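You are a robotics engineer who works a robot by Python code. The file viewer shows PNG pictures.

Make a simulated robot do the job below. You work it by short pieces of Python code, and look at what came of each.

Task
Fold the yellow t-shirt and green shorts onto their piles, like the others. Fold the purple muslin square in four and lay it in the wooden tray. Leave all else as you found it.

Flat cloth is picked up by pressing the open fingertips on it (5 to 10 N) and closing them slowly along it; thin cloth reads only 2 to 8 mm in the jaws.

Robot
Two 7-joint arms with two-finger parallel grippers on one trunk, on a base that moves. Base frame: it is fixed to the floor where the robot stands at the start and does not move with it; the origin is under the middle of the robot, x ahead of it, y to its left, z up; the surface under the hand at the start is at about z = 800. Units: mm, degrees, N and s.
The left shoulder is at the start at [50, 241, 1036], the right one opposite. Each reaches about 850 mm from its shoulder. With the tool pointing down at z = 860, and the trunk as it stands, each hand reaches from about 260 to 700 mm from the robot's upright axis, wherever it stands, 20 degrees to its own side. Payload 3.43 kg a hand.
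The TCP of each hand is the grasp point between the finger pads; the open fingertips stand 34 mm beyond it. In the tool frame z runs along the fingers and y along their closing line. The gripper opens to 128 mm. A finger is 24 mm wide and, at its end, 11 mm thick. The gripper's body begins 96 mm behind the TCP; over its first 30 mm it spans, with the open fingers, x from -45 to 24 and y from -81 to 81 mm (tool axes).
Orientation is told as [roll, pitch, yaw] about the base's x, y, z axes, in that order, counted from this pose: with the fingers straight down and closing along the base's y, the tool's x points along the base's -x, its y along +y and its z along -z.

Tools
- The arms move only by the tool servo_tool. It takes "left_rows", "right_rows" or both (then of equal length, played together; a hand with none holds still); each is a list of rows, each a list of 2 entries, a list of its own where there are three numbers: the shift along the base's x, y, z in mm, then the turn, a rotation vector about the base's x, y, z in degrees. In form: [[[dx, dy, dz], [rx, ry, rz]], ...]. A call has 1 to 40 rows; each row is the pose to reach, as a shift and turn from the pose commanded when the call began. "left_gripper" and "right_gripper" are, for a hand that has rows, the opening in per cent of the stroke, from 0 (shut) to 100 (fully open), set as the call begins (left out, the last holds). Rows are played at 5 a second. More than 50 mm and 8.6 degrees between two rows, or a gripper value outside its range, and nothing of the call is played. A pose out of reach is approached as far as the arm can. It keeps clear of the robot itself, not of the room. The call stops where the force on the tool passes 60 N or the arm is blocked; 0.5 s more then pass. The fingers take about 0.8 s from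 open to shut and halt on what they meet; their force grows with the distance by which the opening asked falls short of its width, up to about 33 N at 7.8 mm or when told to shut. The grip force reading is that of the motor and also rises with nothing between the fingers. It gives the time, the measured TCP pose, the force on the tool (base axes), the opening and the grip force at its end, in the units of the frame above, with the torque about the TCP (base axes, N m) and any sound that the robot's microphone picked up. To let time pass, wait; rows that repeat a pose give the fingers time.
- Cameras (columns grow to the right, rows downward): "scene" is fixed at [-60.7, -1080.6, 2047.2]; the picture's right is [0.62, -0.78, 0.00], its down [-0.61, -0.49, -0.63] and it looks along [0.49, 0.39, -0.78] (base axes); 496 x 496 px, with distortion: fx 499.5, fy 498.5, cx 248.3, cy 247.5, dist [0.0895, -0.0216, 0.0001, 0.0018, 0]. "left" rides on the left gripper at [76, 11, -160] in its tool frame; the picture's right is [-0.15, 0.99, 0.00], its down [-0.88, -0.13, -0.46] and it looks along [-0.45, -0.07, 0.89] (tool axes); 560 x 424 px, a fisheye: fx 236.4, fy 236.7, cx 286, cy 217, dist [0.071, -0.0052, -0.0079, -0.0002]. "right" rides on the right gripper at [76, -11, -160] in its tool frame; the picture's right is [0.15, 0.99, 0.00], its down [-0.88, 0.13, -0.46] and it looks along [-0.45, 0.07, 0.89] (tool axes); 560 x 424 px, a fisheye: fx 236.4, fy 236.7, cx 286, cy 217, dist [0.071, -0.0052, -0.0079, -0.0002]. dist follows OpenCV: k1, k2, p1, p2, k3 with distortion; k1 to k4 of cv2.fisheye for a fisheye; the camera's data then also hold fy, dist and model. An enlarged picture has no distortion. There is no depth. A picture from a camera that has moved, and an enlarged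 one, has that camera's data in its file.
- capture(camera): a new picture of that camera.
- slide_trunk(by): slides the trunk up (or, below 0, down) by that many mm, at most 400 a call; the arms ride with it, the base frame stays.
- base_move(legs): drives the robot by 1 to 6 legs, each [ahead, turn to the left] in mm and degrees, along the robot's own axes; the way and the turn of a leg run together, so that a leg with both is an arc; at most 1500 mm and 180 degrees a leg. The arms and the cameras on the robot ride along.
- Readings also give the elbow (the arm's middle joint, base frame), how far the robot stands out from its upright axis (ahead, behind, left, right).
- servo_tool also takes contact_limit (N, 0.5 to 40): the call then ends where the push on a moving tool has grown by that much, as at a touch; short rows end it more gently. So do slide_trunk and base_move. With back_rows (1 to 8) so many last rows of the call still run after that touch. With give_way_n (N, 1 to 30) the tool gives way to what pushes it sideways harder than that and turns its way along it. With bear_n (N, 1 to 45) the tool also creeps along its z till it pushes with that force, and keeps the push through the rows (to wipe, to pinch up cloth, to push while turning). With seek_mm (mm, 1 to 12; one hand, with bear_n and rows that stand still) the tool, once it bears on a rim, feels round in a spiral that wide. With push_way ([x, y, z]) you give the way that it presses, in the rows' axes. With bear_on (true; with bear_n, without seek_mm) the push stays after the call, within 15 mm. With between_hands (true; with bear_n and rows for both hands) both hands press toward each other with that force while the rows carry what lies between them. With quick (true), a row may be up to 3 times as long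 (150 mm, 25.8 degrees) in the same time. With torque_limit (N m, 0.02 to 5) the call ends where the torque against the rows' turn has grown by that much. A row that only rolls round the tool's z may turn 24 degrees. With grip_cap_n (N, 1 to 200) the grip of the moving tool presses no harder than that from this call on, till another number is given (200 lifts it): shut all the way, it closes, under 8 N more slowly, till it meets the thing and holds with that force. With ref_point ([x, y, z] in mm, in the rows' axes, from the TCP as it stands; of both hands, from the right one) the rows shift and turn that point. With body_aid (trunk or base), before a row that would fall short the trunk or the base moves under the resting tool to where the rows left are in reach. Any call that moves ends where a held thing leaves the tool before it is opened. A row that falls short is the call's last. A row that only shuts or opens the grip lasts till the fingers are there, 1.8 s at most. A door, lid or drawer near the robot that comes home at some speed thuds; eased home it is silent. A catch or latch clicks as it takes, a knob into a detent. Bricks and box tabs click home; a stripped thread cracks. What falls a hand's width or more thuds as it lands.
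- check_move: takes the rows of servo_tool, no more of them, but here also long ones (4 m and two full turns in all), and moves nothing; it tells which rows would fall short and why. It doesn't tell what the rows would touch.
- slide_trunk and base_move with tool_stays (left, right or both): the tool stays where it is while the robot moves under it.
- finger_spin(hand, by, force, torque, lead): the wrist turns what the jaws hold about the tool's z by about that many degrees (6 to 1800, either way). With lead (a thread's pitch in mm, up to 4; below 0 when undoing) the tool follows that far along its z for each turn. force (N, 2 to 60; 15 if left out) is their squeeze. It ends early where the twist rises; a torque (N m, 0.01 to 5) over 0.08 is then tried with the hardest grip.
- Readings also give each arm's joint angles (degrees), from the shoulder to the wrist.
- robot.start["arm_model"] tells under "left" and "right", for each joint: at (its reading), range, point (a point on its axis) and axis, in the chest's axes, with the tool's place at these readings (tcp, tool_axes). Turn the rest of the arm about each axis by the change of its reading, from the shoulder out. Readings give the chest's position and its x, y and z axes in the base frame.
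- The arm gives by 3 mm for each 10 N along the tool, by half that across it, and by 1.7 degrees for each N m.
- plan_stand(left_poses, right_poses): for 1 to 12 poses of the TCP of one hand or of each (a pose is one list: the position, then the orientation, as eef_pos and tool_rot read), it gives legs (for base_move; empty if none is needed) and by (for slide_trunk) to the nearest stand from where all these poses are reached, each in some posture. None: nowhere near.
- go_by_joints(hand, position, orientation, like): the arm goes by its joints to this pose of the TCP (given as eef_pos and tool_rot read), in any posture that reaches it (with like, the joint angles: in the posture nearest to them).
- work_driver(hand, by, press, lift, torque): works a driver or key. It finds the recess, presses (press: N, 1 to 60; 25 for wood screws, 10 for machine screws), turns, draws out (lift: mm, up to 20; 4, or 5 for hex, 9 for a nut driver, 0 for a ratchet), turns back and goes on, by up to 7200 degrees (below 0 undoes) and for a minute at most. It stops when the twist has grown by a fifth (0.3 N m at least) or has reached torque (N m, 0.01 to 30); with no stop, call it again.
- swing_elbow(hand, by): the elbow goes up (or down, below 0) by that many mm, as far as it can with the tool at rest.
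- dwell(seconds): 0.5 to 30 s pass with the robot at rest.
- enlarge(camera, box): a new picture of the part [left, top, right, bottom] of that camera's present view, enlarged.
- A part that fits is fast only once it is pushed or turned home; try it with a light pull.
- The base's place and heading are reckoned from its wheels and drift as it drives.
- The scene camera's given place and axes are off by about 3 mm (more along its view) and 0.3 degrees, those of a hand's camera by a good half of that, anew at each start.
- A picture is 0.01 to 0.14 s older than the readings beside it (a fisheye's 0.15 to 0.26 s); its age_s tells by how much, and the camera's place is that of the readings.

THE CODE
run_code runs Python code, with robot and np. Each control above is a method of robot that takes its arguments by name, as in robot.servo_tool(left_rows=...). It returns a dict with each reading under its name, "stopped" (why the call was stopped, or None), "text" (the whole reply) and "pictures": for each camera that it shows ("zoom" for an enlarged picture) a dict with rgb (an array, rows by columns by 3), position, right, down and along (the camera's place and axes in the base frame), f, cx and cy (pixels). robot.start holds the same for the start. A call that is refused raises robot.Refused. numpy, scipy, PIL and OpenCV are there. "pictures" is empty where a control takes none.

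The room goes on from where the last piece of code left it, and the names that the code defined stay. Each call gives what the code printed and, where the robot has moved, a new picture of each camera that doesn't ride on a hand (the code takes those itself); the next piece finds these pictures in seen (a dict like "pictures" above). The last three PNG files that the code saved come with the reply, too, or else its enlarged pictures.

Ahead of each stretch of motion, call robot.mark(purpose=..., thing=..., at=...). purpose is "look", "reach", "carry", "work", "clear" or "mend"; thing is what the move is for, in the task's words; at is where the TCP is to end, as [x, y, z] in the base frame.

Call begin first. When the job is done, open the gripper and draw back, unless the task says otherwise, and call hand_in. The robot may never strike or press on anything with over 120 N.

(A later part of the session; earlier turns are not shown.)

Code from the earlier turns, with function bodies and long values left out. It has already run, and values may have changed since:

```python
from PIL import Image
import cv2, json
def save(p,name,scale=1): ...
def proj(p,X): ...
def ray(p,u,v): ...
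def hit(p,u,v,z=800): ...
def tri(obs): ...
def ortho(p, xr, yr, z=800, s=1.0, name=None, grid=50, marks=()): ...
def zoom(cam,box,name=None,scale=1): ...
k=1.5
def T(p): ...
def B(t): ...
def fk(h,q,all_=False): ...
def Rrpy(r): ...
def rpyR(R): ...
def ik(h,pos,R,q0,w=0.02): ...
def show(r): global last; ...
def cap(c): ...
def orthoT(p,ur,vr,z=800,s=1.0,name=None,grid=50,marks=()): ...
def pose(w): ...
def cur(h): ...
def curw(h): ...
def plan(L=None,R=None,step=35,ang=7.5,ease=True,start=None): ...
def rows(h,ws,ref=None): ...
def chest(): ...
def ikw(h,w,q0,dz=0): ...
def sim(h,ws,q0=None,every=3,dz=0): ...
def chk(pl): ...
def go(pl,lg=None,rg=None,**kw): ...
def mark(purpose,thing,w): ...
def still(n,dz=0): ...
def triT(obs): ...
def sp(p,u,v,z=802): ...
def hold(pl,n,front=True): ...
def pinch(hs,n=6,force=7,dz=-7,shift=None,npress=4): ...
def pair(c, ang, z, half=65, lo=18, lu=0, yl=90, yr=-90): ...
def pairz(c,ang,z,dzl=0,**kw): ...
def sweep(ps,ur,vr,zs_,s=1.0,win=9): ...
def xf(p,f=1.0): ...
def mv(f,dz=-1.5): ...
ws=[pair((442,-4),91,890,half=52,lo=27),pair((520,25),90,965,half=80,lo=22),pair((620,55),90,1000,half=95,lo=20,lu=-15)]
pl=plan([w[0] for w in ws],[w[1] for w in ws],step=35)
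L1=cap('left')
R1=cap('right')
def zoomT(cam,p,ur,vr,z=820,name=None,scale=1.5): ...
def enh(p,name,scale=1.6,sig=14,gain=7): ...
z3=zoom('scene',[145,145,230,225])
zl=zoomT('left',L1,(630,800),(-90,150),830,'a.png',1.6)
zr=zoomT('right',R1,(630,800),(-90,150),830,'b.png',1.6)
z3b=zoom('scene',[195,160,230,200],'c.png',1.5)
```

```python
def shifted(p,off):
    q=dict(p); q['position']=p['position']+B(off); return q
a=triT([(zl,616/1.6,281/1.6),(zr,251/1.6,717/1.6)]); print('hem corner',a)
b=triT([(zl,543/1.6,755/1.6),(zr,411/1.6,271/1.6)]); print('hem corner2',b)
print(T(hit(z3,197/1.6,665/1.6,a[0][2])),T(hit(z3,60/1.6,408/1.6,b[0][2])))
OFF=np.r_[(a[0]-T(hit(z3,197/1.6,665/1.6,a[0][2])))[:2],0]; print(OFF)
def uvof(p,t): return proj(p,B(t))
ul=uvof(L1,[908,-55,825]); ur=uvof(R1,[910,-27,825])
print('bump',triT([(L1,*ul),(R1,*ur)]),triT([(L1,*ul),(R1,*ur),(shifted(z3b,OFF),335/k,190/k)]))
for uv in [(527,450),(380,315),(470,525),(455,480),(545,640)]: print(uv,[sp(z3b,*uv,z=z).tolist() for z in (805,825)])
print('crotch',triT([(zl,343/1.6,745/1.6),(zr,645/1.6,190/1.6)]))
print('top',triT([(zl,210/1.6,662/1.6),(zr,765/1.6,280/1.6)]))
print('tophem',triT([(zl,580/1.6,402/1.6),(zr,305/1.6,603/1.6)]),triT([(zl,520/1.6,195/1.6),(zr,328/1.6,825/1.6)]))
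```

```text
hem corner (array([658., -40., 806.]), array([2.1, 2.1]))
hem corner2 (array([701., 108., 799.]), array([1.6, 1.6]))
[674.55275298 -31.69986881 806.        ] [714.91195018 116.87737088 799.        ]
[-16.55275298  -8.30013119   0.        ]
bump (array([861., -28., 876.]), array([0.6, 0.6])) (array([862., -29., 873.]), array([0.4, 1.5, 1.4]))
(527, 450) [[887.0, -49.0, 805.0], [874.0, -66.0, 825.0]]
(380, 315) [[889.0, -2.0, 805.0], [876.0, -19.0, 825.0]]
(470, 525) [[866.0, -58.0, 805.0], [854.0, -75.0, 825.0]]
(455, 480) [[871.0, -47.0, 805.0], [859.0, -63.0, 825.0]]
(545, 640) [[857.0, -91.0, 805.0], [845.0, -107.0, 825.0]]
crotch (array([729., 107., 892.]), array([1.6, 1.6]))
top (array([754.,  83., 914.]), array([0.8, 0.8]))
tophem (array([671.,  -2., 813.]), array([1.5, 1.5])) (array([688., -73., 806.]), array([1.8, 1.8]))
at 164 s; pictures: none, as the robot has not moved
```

```python
mark('reach','green shorts',[885,-35,820,-180,-32,-8])
show(robot.base_move(legs=[[50,0]]))
pl=plan([[640,200,1010,80,-10,15],[600,260,1020,60,0,10]],[[770,-45,1000,-135,-24,-14],[872,-38,945,-180,-33,-8]],step=35); chk(pl); sim('right',pl['right'],every=5)
go(pl,rg=80)
R1=cap('right');save(R1,'a.png',1.5)
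zr=zoomT('right',R1,(790,950),(-130,80),830,'b.png',1.5)
orthoT(zr,(760,980),(-150,120),815,3,'c.png',25)
```

```text
t=164.9 stop=None
 l T[ 662.7  159.7 1028.5] rot[-15.3  19.6  77.2] F[ 0.7 -0.2  0.2] w=63.6 g=0.1 q[ 125.   48. -113.   98.  -64.   67.  -43.]
 r T[ 661.7  -53.8 1028.1] rot[ 15.3  19.7 -97.8] F[ 0.9  1.  -0.1] w=64.0 g=0.1 q[114.  27. -99.  90. -71.  68. -30.]
 base T[133.  -3.   0.] hd -2.2 chest [ 134.  -27. 1105.] 
check 13 every row is in reach
r 0 [679 -43 998 -94 -16 -19] q [115  26 -99  88 -71  68 -27] e0.0 elb [ 435 -376 1221] wr [ 608 -131 1243]
r 5 [ 763  -45 1000 -132  -23  -14] q [ 115   17 -105   72  -75   65    4] e0.0 elb [ 451 -329 1227] wr [ 657 -111 1240]
r 10 [ 847  -41  965 -169  -31   -9] q [ 109    6 -111   53  -79   58   35] e0.0 elb [ 473 -269 1199] wr [ 709  -83 1193]
r 12 [ 872  -38  945 -180  -33   -8] q [ 106    1 -112   46  -80   56   44] e0.0 elb [ 479 -245 1181] wr [ 726  -74 1169]
t=168.1 stop=None
 l T[ 600.3  265.6 1053.9] rot[-5.1  8.7 49.4] F[ 1.5 -0.6 -1.1] w=63.6 g=0.1 q[ 130.   55. -111.   93.  -60.   94.  -81.]
 r T[853.2 -42.1 973.1] rot[ -8.8  32.9 167.2] F[-0.4  1.7  1.2] w=80.0 g=0.0 q[ 105.    1. -111.   46.  -82.   56.   44.]
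 base T[134.  -3.   0.] hd -2.2 chest [ 134.  -27. 1104.] left joints allow a turn about the tool's z of: [90.0, -260.0] | right joints allow a turn about the tool's z of: [130.0, -210.0]
at 168 s; pictures: scene, a.png, b.png, c.png
```

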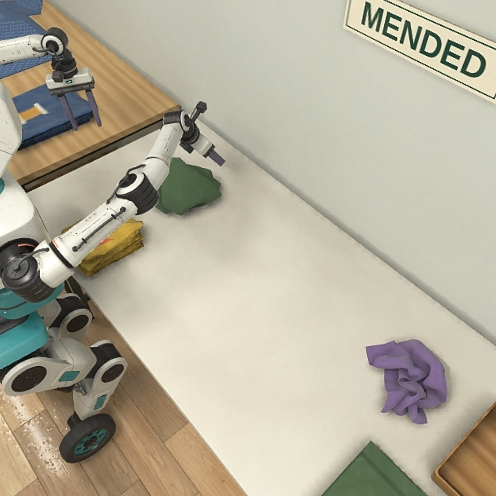

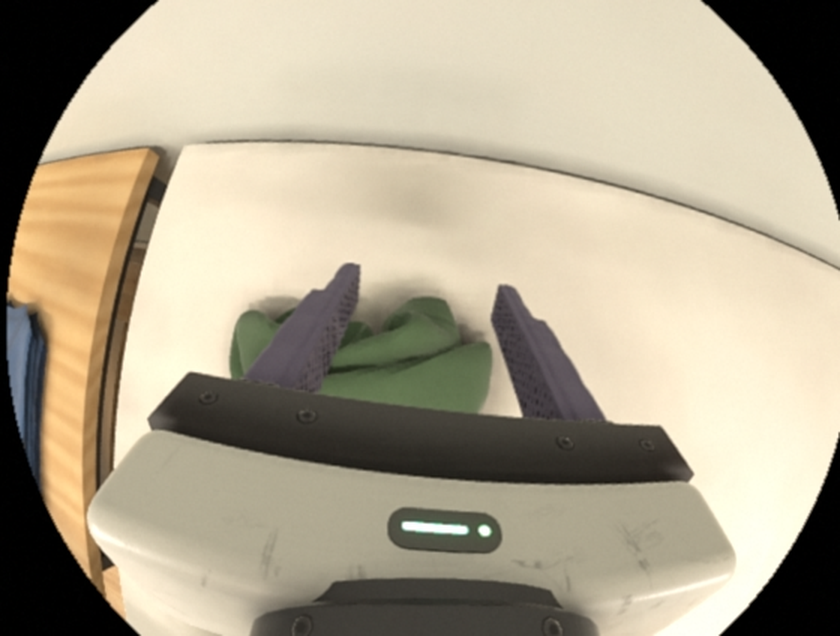

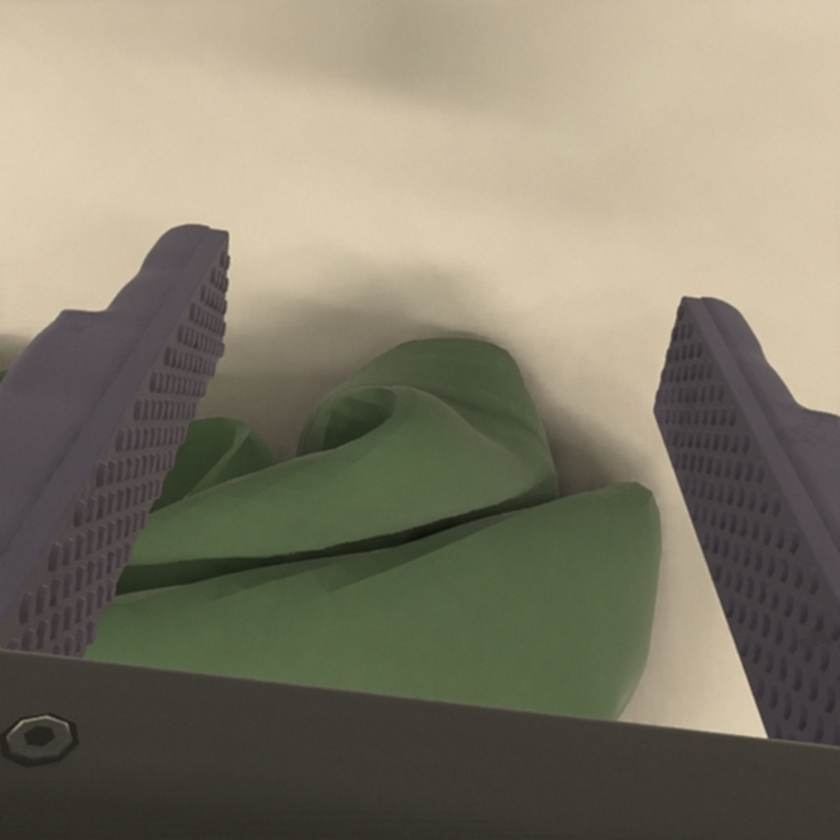

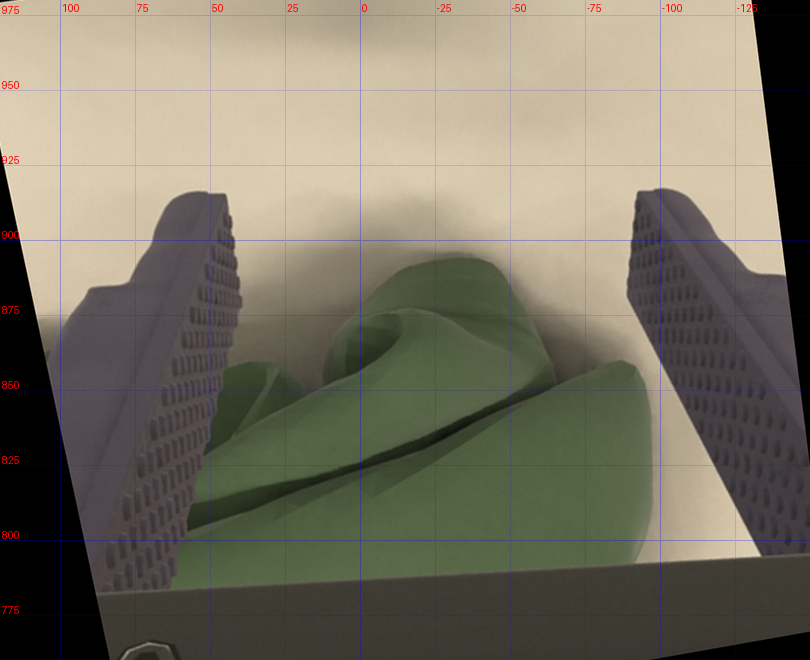

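```python
g=[884,-26,816,-180,-33,-4]
mark('reach','green shorts',g)
pl=plan(R=[[876,-29,880,-180,-33,-6],g],step=30); chk(pl)
go(pl,rg=92,contact_limit=12)
r=show(robot.servo_tool(right_rows=still(5),right_gripper=0))
R1=cap('right');save(R1,'a.png',1.5)
```

```text
check 6 every row is in reach
t=173.7 stop=None
 l T[ 600.4  265.6 1053.8] rot[-5.1  8.7 49.5] F[ 0.2 -0.4 -0.4] w=63.6 g=0.1 q[ 130.   55. -111.   93.  -60.   94.  -81.]
 r T[865.6 -29.  844.8] rot[ -5.   33.1 168.1] F[-1.4  2.   1.5] w=92.0 g=0.1 q[  91.   -8. -118.   32.  -85.   48.   44.]
 base T[134.  -3.   0.] hd -2.2 chest [ 134.  -27. 1105.] right joints allow a turn about the tool's z of: [130.0, -210.0]
t=176.9 stop=None
 l T[ 600.3  265.7 1053.8] rot[-5.1  8.7 49.5] F[ 0.2 -0.5 -0.5] w=63.6 g=0.0 q[ 130.   55. -111.   93.  -60.   94.  -81.]
 r T[865.1 -28.3 845.7] rot[ -5.1  33.  168.1] F[-0.1  1.1  2.4] w=6.6 g=29.1 q[  91.   -8. -117.   33.  -85.   48.   44.]
 base T[134.  -3.   0.] hd -2.2 chest [ 134.  -27. 1105.] right joints allow a turn about the tool's z of: [130.0, -210.0]
at 177 s; pictures: scene, a.png
```

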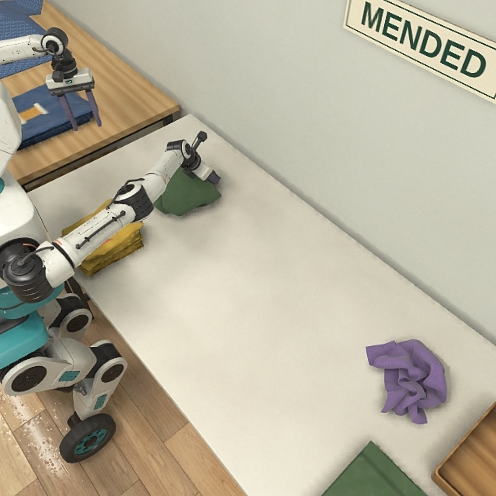

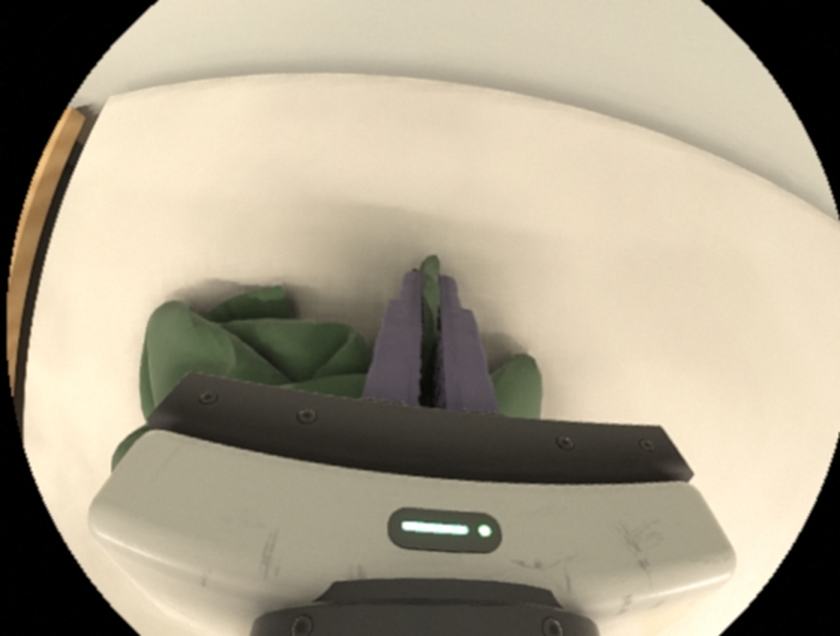

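```python
Rw=[[880,-35,900,-180,-36,-4],[855,-70,1100,-180,-48,-3],[800,-150,1300,-180,-62,0],[720,-220,1450,-180,-72,0]]
mark('carry','green shorts',Rw[-1])
pl=plan(R=Rw,step=35); chk(pl); sim('right',pl['right'],every=5)
go(pl)
zs=zoom('scene',[100,0,360,300],'c.png',1.6)
R1=cap('right');save(R1,'a.png',1.5)
L1=cap('left');save(L1,'b.png',1.5)
```

```text
check 21 every row is in reach
r 0 [ 883  -28  836 -180  -34   -4] q [  94   -6 -118   36  -86   49   46] e0.0 elb [ 486 -207 1118] wr [ 734  -47 1060]
r 5 [ 869  -51 1007 -180  -42   -4] q [ 115    4 -116   58  -88   54   56] e0.0 elb [ 463 -263 1227] wr [ 689  -66 1207]
r 10 [ 840  -94 1173 -180  -53   -2] q [ 132   14 -114   70  -90   58   58] e0.0 elb [ 409 -309 1302] wr [ 624 -102 1335]
r 15 [ 790 -161 1326 -180  -64    0] q [ 146   23 -111   75  -90   63   51] e0.0 elb [ 345 -358 1342] wr [ 548 -161 1445]
r 20 [ 720 -220 1450 -180  -72    0] q [ 156   30 -107   73  -87   68   42] e0.0 elb [ 289 -390 1356] wr [ 463 -220 1533]
t=182.4 stop=None
 l T[ 600.   266.1 1053.6] rot[-5.1  8.7 49.5] F[ 1.1 -0.9 -1.5] w=63.6 g=0.0 q[ 130.   55. -111.   93.  -60.   94.  -81.]
 r T[ 688.8 -220.4 1459.9] rot[  0.4  71.8 169.9] F[ 0.5  3.3 -1.4] w=6.6 g=28.5 q[ 156.   30. -108.   72.  -87.   68.   41.]
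 base T[134.  -3.   0.] hd -2.2 chest [ 134.  -27. 1105.] right joints allow a turn about the tool's z of: [130.0, -210.0]
at 183 s; pictures: scene, c.png, a.png, b.png
```

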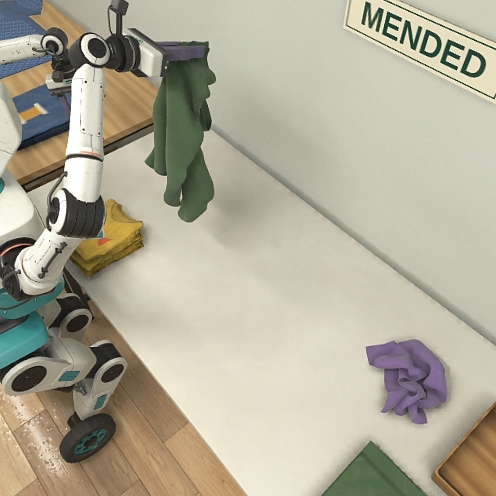

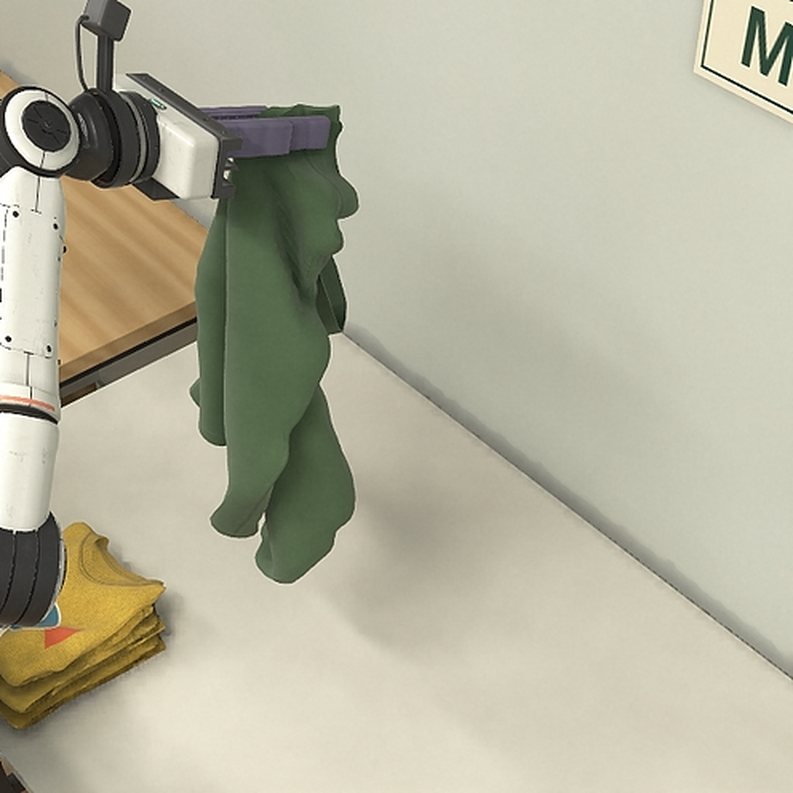

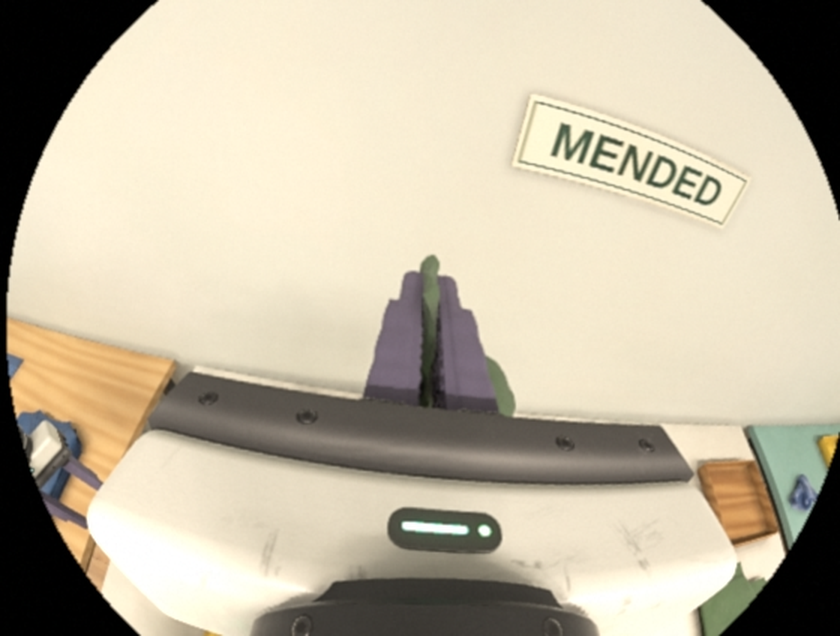

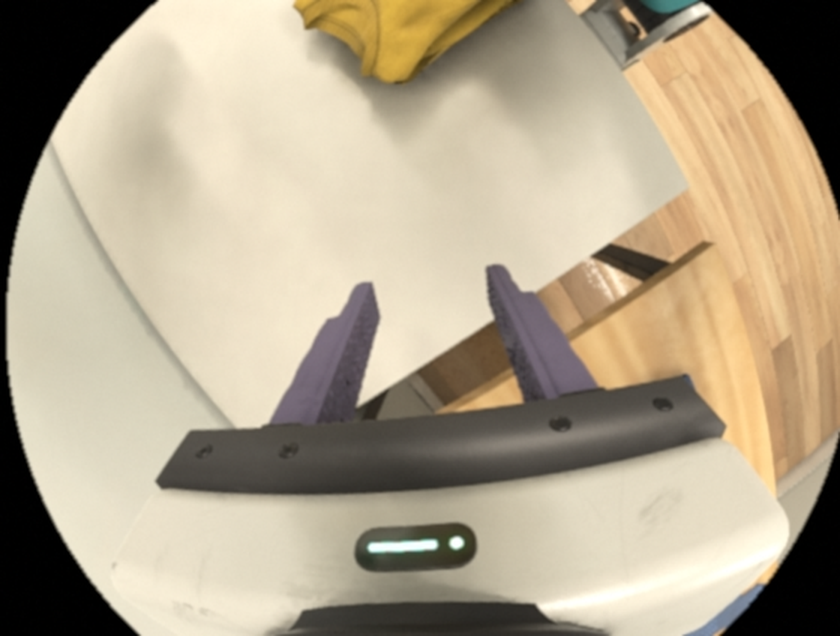

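```python
zs=zoom('scene',[140,25,250,135],'c.png',1.8)
enh(zs,'b.png',1.8,gain=4)
zr=zoom('right',[250,150,360,290],'a.png',1.2)
```

```text
at 187 s; pictures: c.png, b.png, a.png
```

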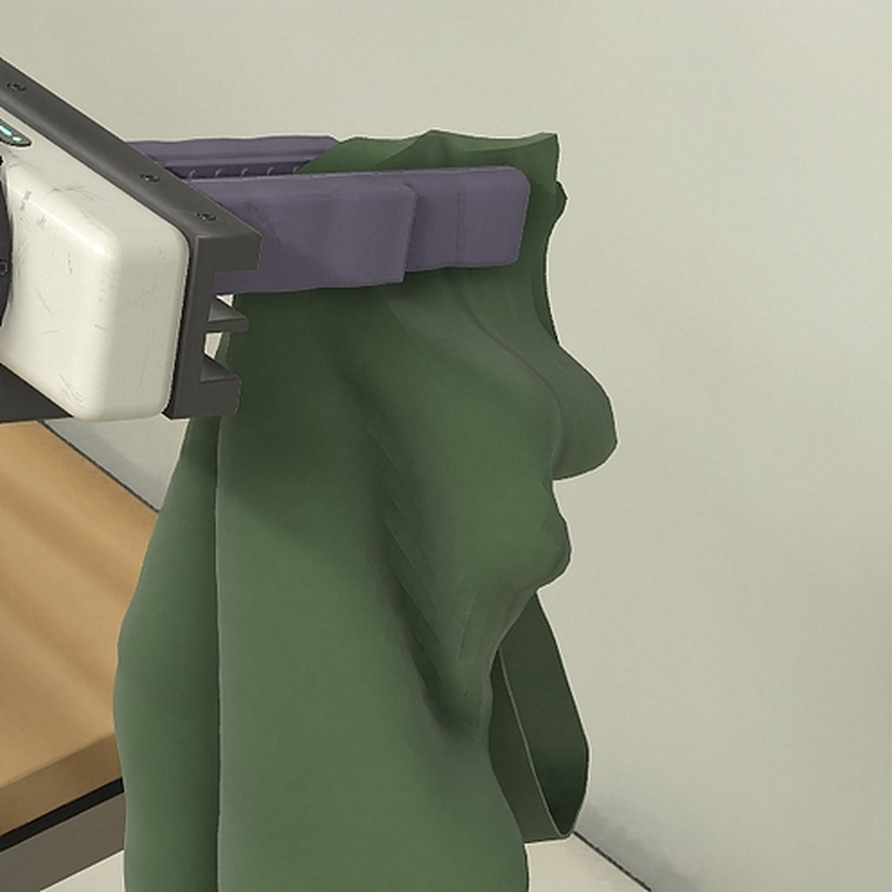

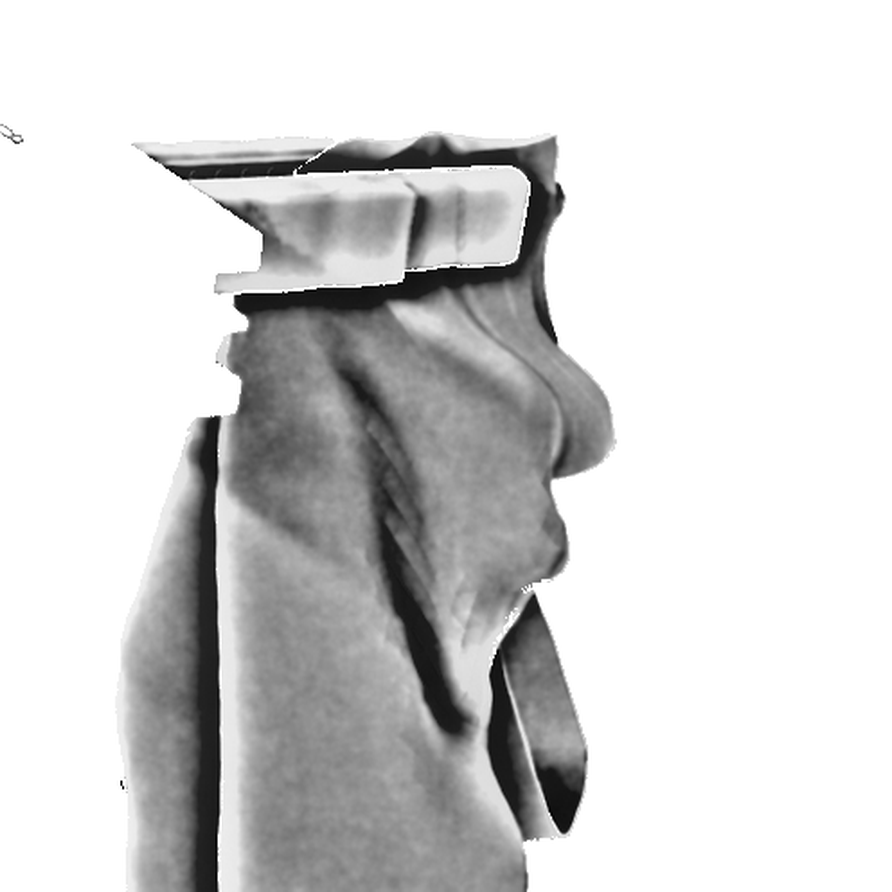

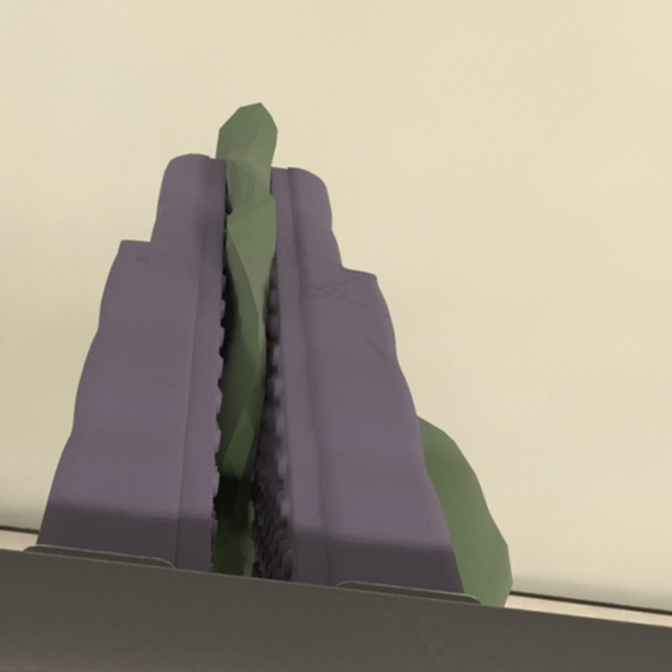

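```python
zs0=zoom('scene',[100,0,360,300])
print([(z,sp(zs0,283*1.5/1.6,582*1.5/1.6,z=z)[:2].tolist()) for z in (820,860,900,940)])
print([(z,sp(zs,565*1.5/1.8,835*1.5/1.8,z=z)[:2].tolist()) for z in (1080,1120,1160,1200,1240)])
print([(z,sp(zs,555*1.5/1.8,133*1.5/1.8,z=z)[:2].tolist()) for z in (1440,1460,1480)])
```

```text
[(820, [686.0, -126.0]), (860, [667.0, -157.0]), (900, [649.0, -188.0]), (940, [630.0, -219.0])]
[(1080, [842.0, -70.0]), (1120, [812.0, -112.0]), (1160, [782.0, -154.0]), (1200, [752.0, -196.0]), (1240, [722.0, -238.0])]
[(1440, [765.0, -198.0]), (1460, [744.0, -227.0]), (1480, [723.0, -256.0])]
at 189 s; pictures: 237_zoom.png
```

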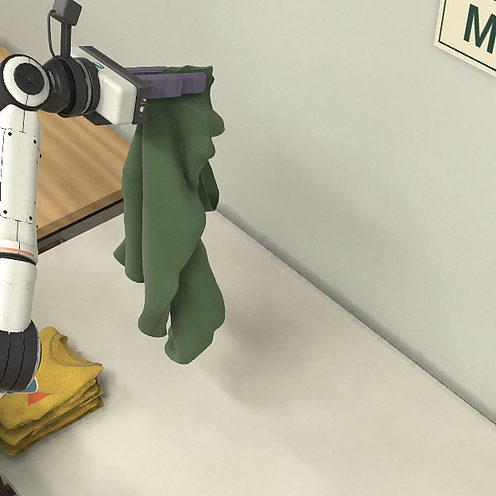

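```python
robot.mark(purpose='carry',thing='green shorts',at=B([680,-700,1460]).round().tolist())
r=show(robot.base_move(legs=[[-45,0],[-105,-87.8],[470,0],[140,90]]))
```

```text
t=199.4 stop=None
 l T[ 570.2 -234.6 1053.4] rot[-5.1  8.7 48.8] F[0.6 0.1 0.3] w=63.6 g=0.0 q[ 130.   55. -111.   93.  -60.   94.  -80.]
 r T[ 652.4 -721.6 1459.5] rot[  0.3  72.1 169.1] F[-0.4  3.2 -2.7] w=6.2 g=27.3 q[ 156.   30. -107.   73.  -87.   68.   42.]
 base T[ 109. -493.    0.] hd -3.0 chest [  13. -508. 1105.]
at 199 s; pictures: scene
```

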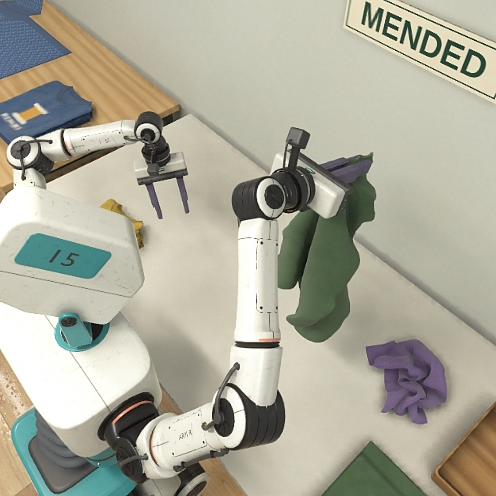

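```python
print(curw('left'),curw('right'))
Lw=[[590,-280,1090,75,0,40],[610,-330,1150,88,-3,82]]
Rw=[[660,-630,1450,-148,-59,-41],[610,-540,1450,-108,-22,-68]]
mark('reach','green shorts',Lw[-1])
pl=plan(Lw,Rw,step=30); chk(pl); sim('right',pl['right'],every=5);sim('left',pl['left'],every=5)
go(pl,lg=70)
robot.dwell(seconds=0.5)
L1=cap('left');save(L1,'b.png',1.8)
zs=zoom('scene',[170,100,370,330],'c.png',1.7)
```

```text
[ 570.20290201 -240.56828498 1019.92426286   59.48820184    0.06300977   10.07450827] [ 684.78267501 -722.08853089 1449.05001824 -180.81836324  -72.09105466    1.15170222]
check 12 every row is in reach
r 0 [ 683 -712 1449 -178  -72   -4] q [ 155   31 -106   73  -85   67   39] e0.0 elb [ 253 -892 1353] wr [ 427 -727 1534]
r 5 [ 656 -620 1450 -144  -57  -45] q [143  35 -88  67 -62  62   7] e0.0 elb [ 294 -911 1316] wr [ 454 -779 1533]
r 10 [ 614 -546 1450 -111  -25  -67] q [132  24 -73  46 -42  77 -25] e0.0 elb [ 349 -861 1303] wr [ 524 -785 1536]
r 11 [ 610 -540 1450 -108  -22  -68] q [131  23 -72  43 -41  79 -27] e0.0 elb [ 353 -853 1304] wr [ 531 -784 1536]
l 0 [ 572 -244 1028   61    0   13] q [ 129   56 -111   92  -58   94  -80] e0.0 elb [ 330  -22 1221] wr [ 573 -184 1291]
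l 5 [ 592 -285 1097   77    0   44] q [ 124   60 -105   80  -36   88  -75] e0.0 elb [ 322   -6 1197] wr [ 592  -98 1292]
l 10 [ 609 -326 1146   87   -3   79] q [ 110   67 -100   82   -8   72  -82] e0.0 elb [ 312   12 1150] wr [ 600  -62 1199]
l 11 [ 610 -330 1150   88   -3   82] q [ 108   67 -100   83   -5   71  -83] e0.0 elb [ 312   12 1145] wr [ 600  -63 1187]
t=202.8 stop=None
 l T[ 608.8 -295.9 1155.1] rot[-28.   81.1  53.5] F[-0.8  2.1 -2. ] w=69.8 g=0.0 q[106.  67. -98.  83.  -6.  71. -83.]
 r T[ 600.3 -570.8 1460.3] rot[  -0.6   71.8 -118.5] F[ 0.1  1.9 -3.4] w=5.9 g=25.2 q[131.  23. -70.  44. -42.  79. -27.]
 base T[ 109. -493.    0.] hd -2.9 chest [  14. -508. 1106.] left joints allow a turn about the tool's z of: [100.0, -270.0] | right joints allow a turn about the tool's z of: [210.0, -150.0]
at 204 s; pictures: scene, b.png, c.png
```

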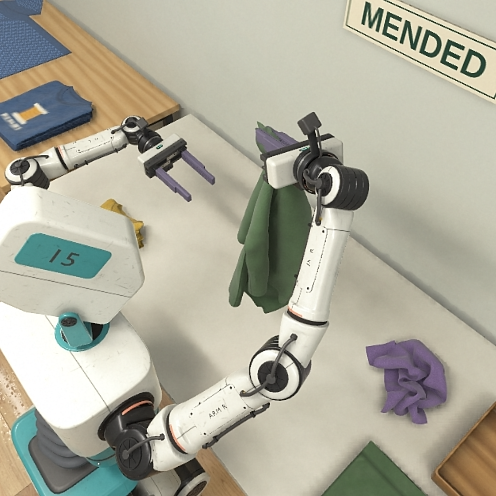

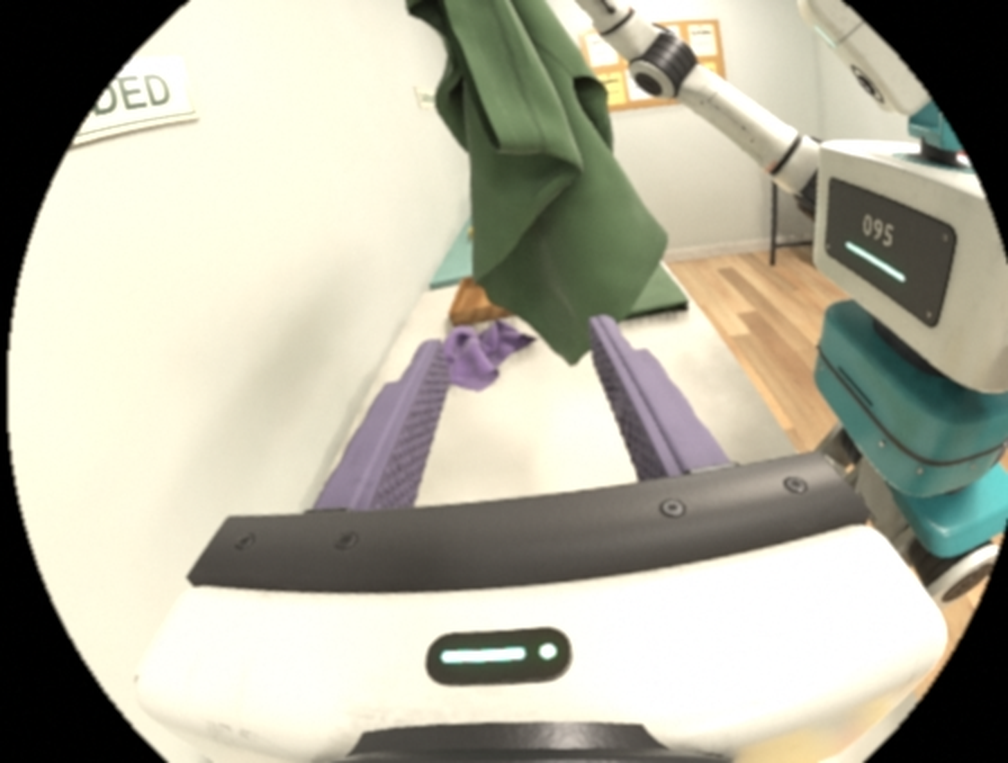

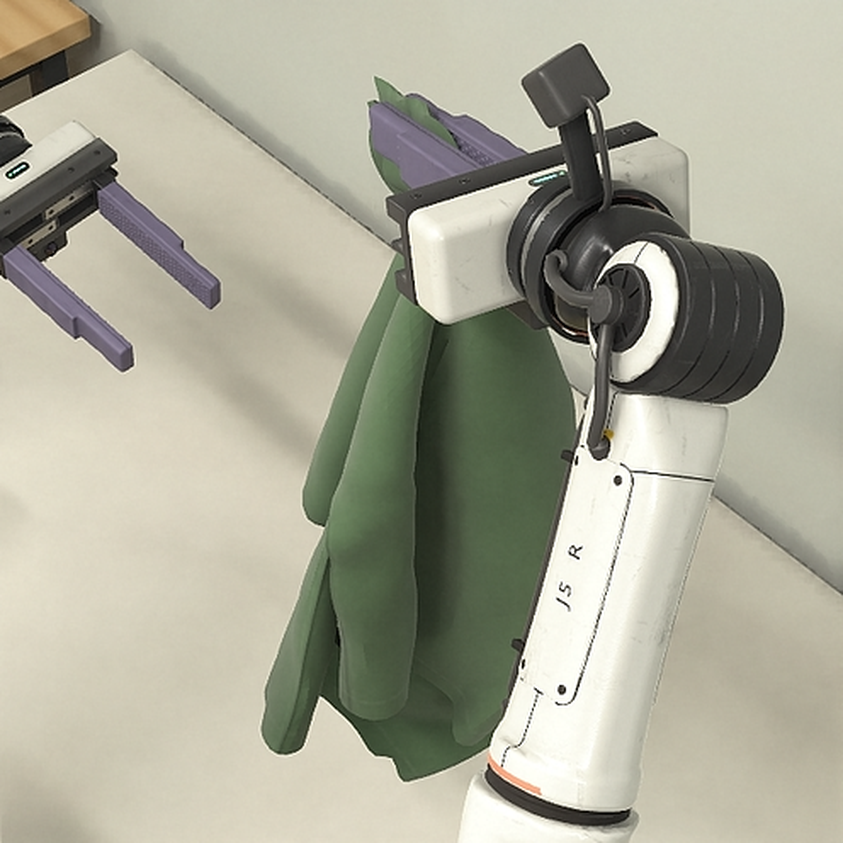

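```python
zl=zoom('left',[225,0,345,120],'a.png',1.7); enh(zl,'b.png',1.7,gain=4)
zl2=zoom('left',[200,0,400,210],'c.png',1.7)
```

```text
at 207 s; pictures: a.png, b.png, c.png
```

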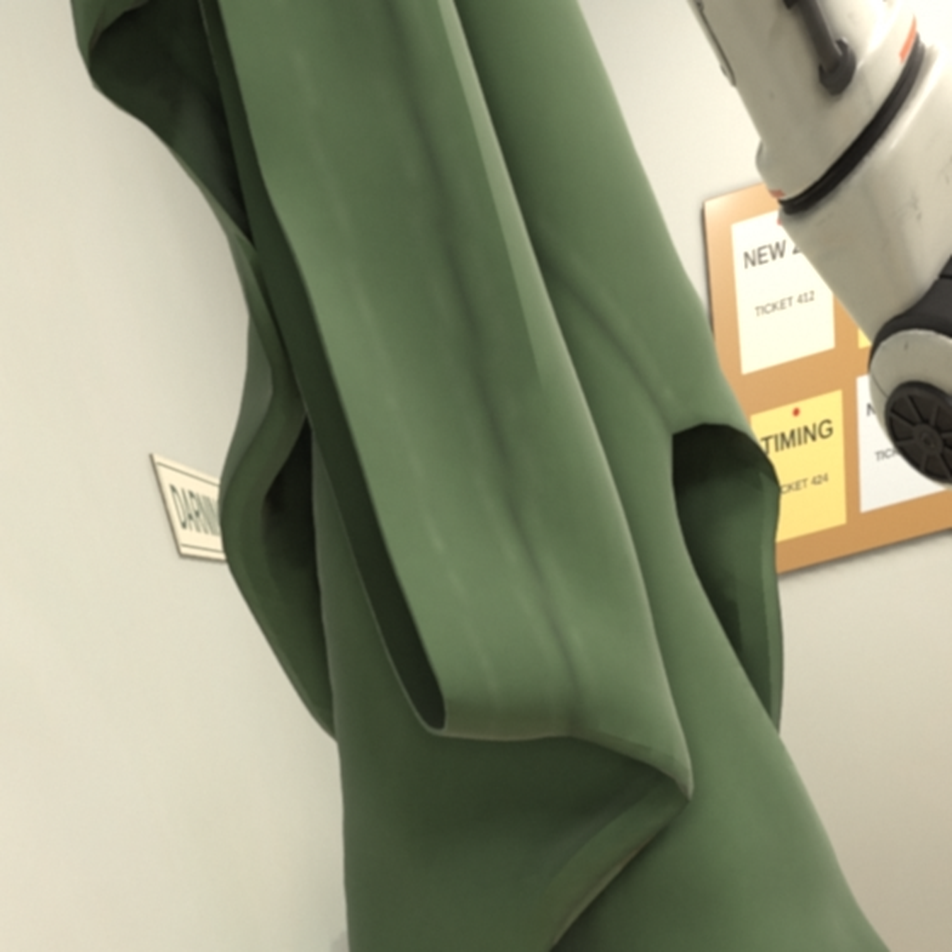

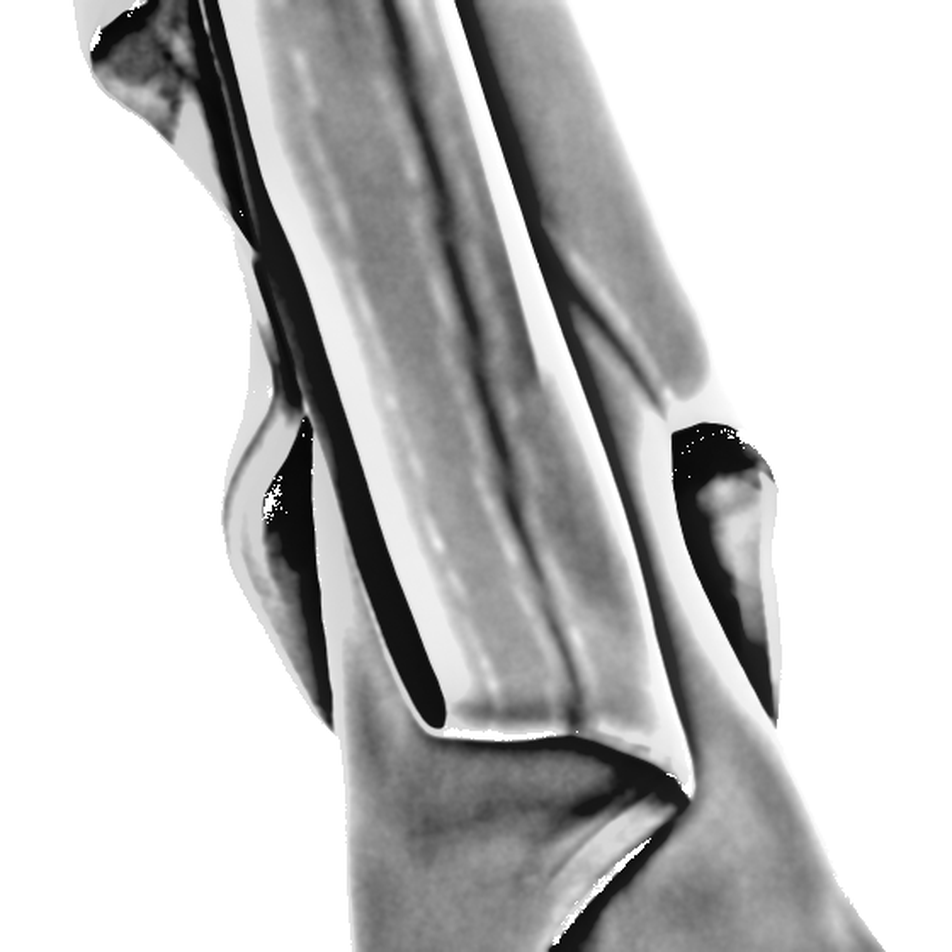

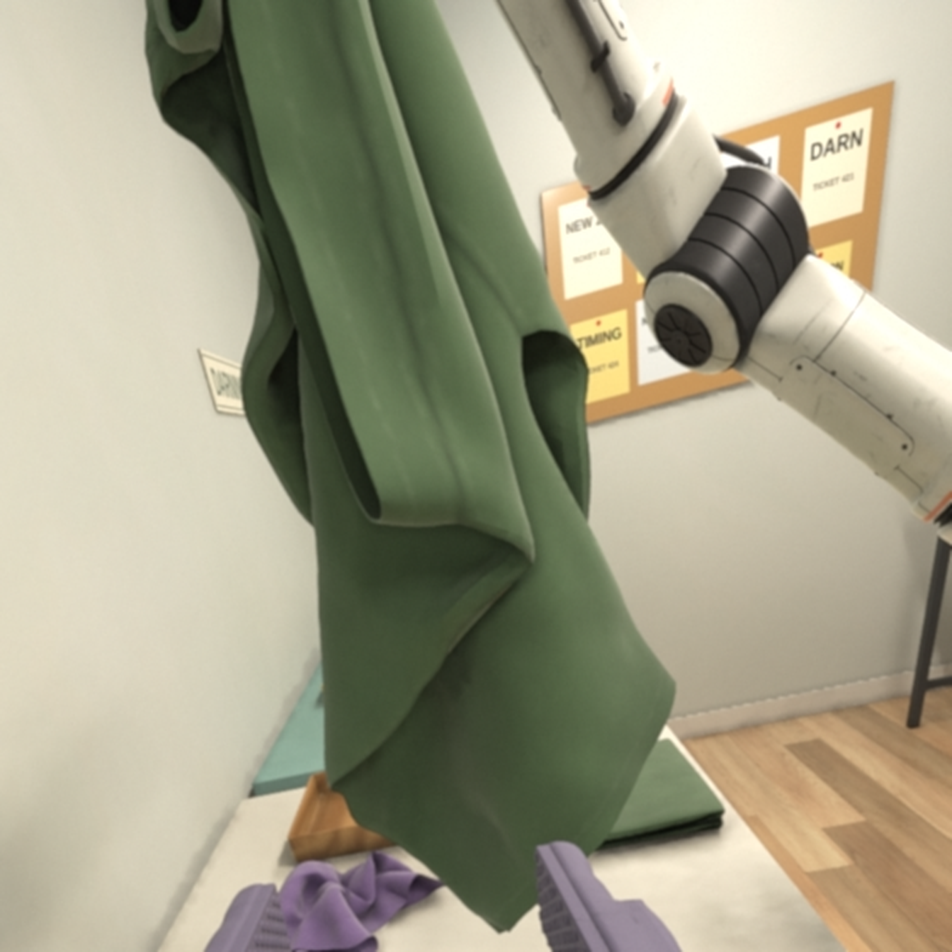

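```python
def near2(p1,d1,p2,d2):
    A=np.array([d1,-d2]).T; t=np.linalg.lstsq(A,p2-p1,rcond=None)[0]; return p1+t[0]*d1,p2+t[1]*d2
def rayT(p,u,v): return T(p['position']),T(ray(p,u,v))
o,d=rayT(zl,437/1.7,733/1.7); o2,d2=rayT(zl,575/1.7,735/1.7); o3,d3=rayT(zl,692/1.7,797/1.7)
a=np.array([566,-461,1160.]);b=np.array([597,-502,1200.])
print(near2(o,d,a,(b-a)/np.linalg.norm(b-a)))
for v in (-460,-480,-500,-520,-540):
    print(v,[(o+x*(v-o[1])/x[1]).round().tolist() for x in (d,d2,d3)])
o4,d4=rayT(zl,215/1.7,0); print([(o+d4*(v-o[1])/d4[1]).round().tolist() for v in (-480,-510,-540)])
```

```text
(array([ 605.71997521, -526.50165225, 1229.37697475]), array([ 614.9040417 , -525.67953902, 1223.10198928]))
-460 [[602.0, -460.0, 1233.0], [572.0, -460.0, 1226.0], [548.0, -460.0, 1208.0]]
-480 [[603.0, -480.0, 1232.0], [571.0, -480.0, 1224.0], [546.0, -480.0, 1205.0]]
-500 [[604.0, -500.0, 1231.0], [570.0, -500.0, 1223.0], [543.0, -500.0, 1203.0]]
-520 [[605.0, -520.0, 1230.0], [569.0, -520.0, 1221.0], [541.0, -520.0, 1200.0]]
-540 [[606.0, -540.0, 1229.0], [569.0, -540.0, 1220.0], [538.0, -540.0, 1197.0]]
[[616.0, -480.0, 1352.0], [618.0, -510.0, 1361.0], [621.0, -540.0, 1371.0]]
at 207 s; pictures: none, as the robot has not moved
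```

```python
def hz(p,phi,lean,yaw_off=0): return [*p,phi+yaw_off,lean*np.cos(np.radians(phi)),lean*np.sin(np.radians(phi))]
Rw=[hz((560,-535,1445),-88,76),hz((490,-530,1440),-63,80)]
Lw=[hz((600,-380,1190),68,85),hz((548,-455,1222),45,88)]
pl=plan(Lw,Rw,step=25); chk(pl); sim('right',pl['right'],every=5);q=sim('left',pl['left'],every=5)
sim('left',[hz((455,-548,1232),45,88)],q)
```

```text
check 9 every row is in reach
r 0 [ 604 -539 1449 -105  -19  -70] q [129  23 -69  43 -40  80 -29] e0.0 elb [ 359 -854 1297] wr [ 538 -788 1529]
r 5 [ 527 -532 1443  -76   18  -75] q [124  15 -59  29 -27 100 -43] e0.0 elb [ 385 -816 1284] wr [ 590 -788 1502]
r 8 [ 490 -530 1440  -63   36  -71] q [122  10 -55  24 -21 108 -45] e0.0 elb [ 394 -792 1280] wr [ 611 -767 1487]
l 0 [ 610 -335 1157   85    2   82] q [106  64 -97  79  -5  76 -82] e0.0 elb [ 329    3 1147] wr [ 617  -68 1194]
l 5 [ 581 -414 1207   57   48   73] q [103  32 -93  45   5 107 -80] e0.0 elb [ 440 -126 1165] wr [ 729 -189 1221]
l 8 [ 548 -455 1222   45   62   62] q [100  22 -82  41   1 113 -75] e0.5 elb [ 461 -175 1158] wr [ 738 -264 1231]
l 0 [ 455 -548 1232   45   62   62] q [101  28 -82  75   2  84 -74] e0.0 elb [ 450 -144 1160] wr [ 646 -357 1241]
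at 207 s; pictures: scene
```

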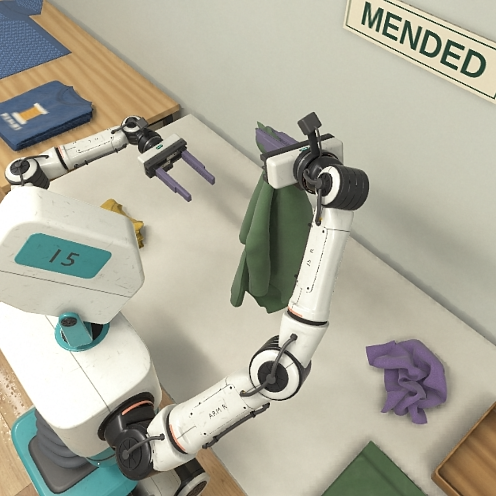

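```python
Lw=[hz((595,-385,1190),68,85),hz((535,-462,1220),47,88)]
mark('reach','green shorts',Lw[-1])
pl=plan(Lw,Rw,step=22,ang=5)
go(pl,lg=56)
L2=cap('left');save(L2,'b.png',1.8)
zs=zoom('scene',[130,90,330,320],'c.png',1.7)
zl3=zoom('left',[200,50,380,230],'a.png',1.6)
```

```text
t=210.1 stop=None
 l T[ 558.7 -437.5 1220.2] rot[ 6.8 87.8 43.6] F[-0.9  0.8  1.8] w=55.8 g=0.0 q[104.  28. -93.  52.   8. 106. -80.]
 r T[ 504.4 -558.8 1446.1] rot[ -1.   79.4 -74.5] F[ 0.8  1.8 -3.4] w=5.9 g=25.1 q[122.  10. -54.  24. -22. 108. -45.]
 base T[ 109. -493.    0.] hd -2.9 chest [  14. -508. 1106.] left joints allow a turn about the tool's z of: [110.0, -270.0] | right joints allow a turn about the tool's z of: [220.0, -130.0]
at 211 s; pictures: scene, b.png, c.png, a.png
```

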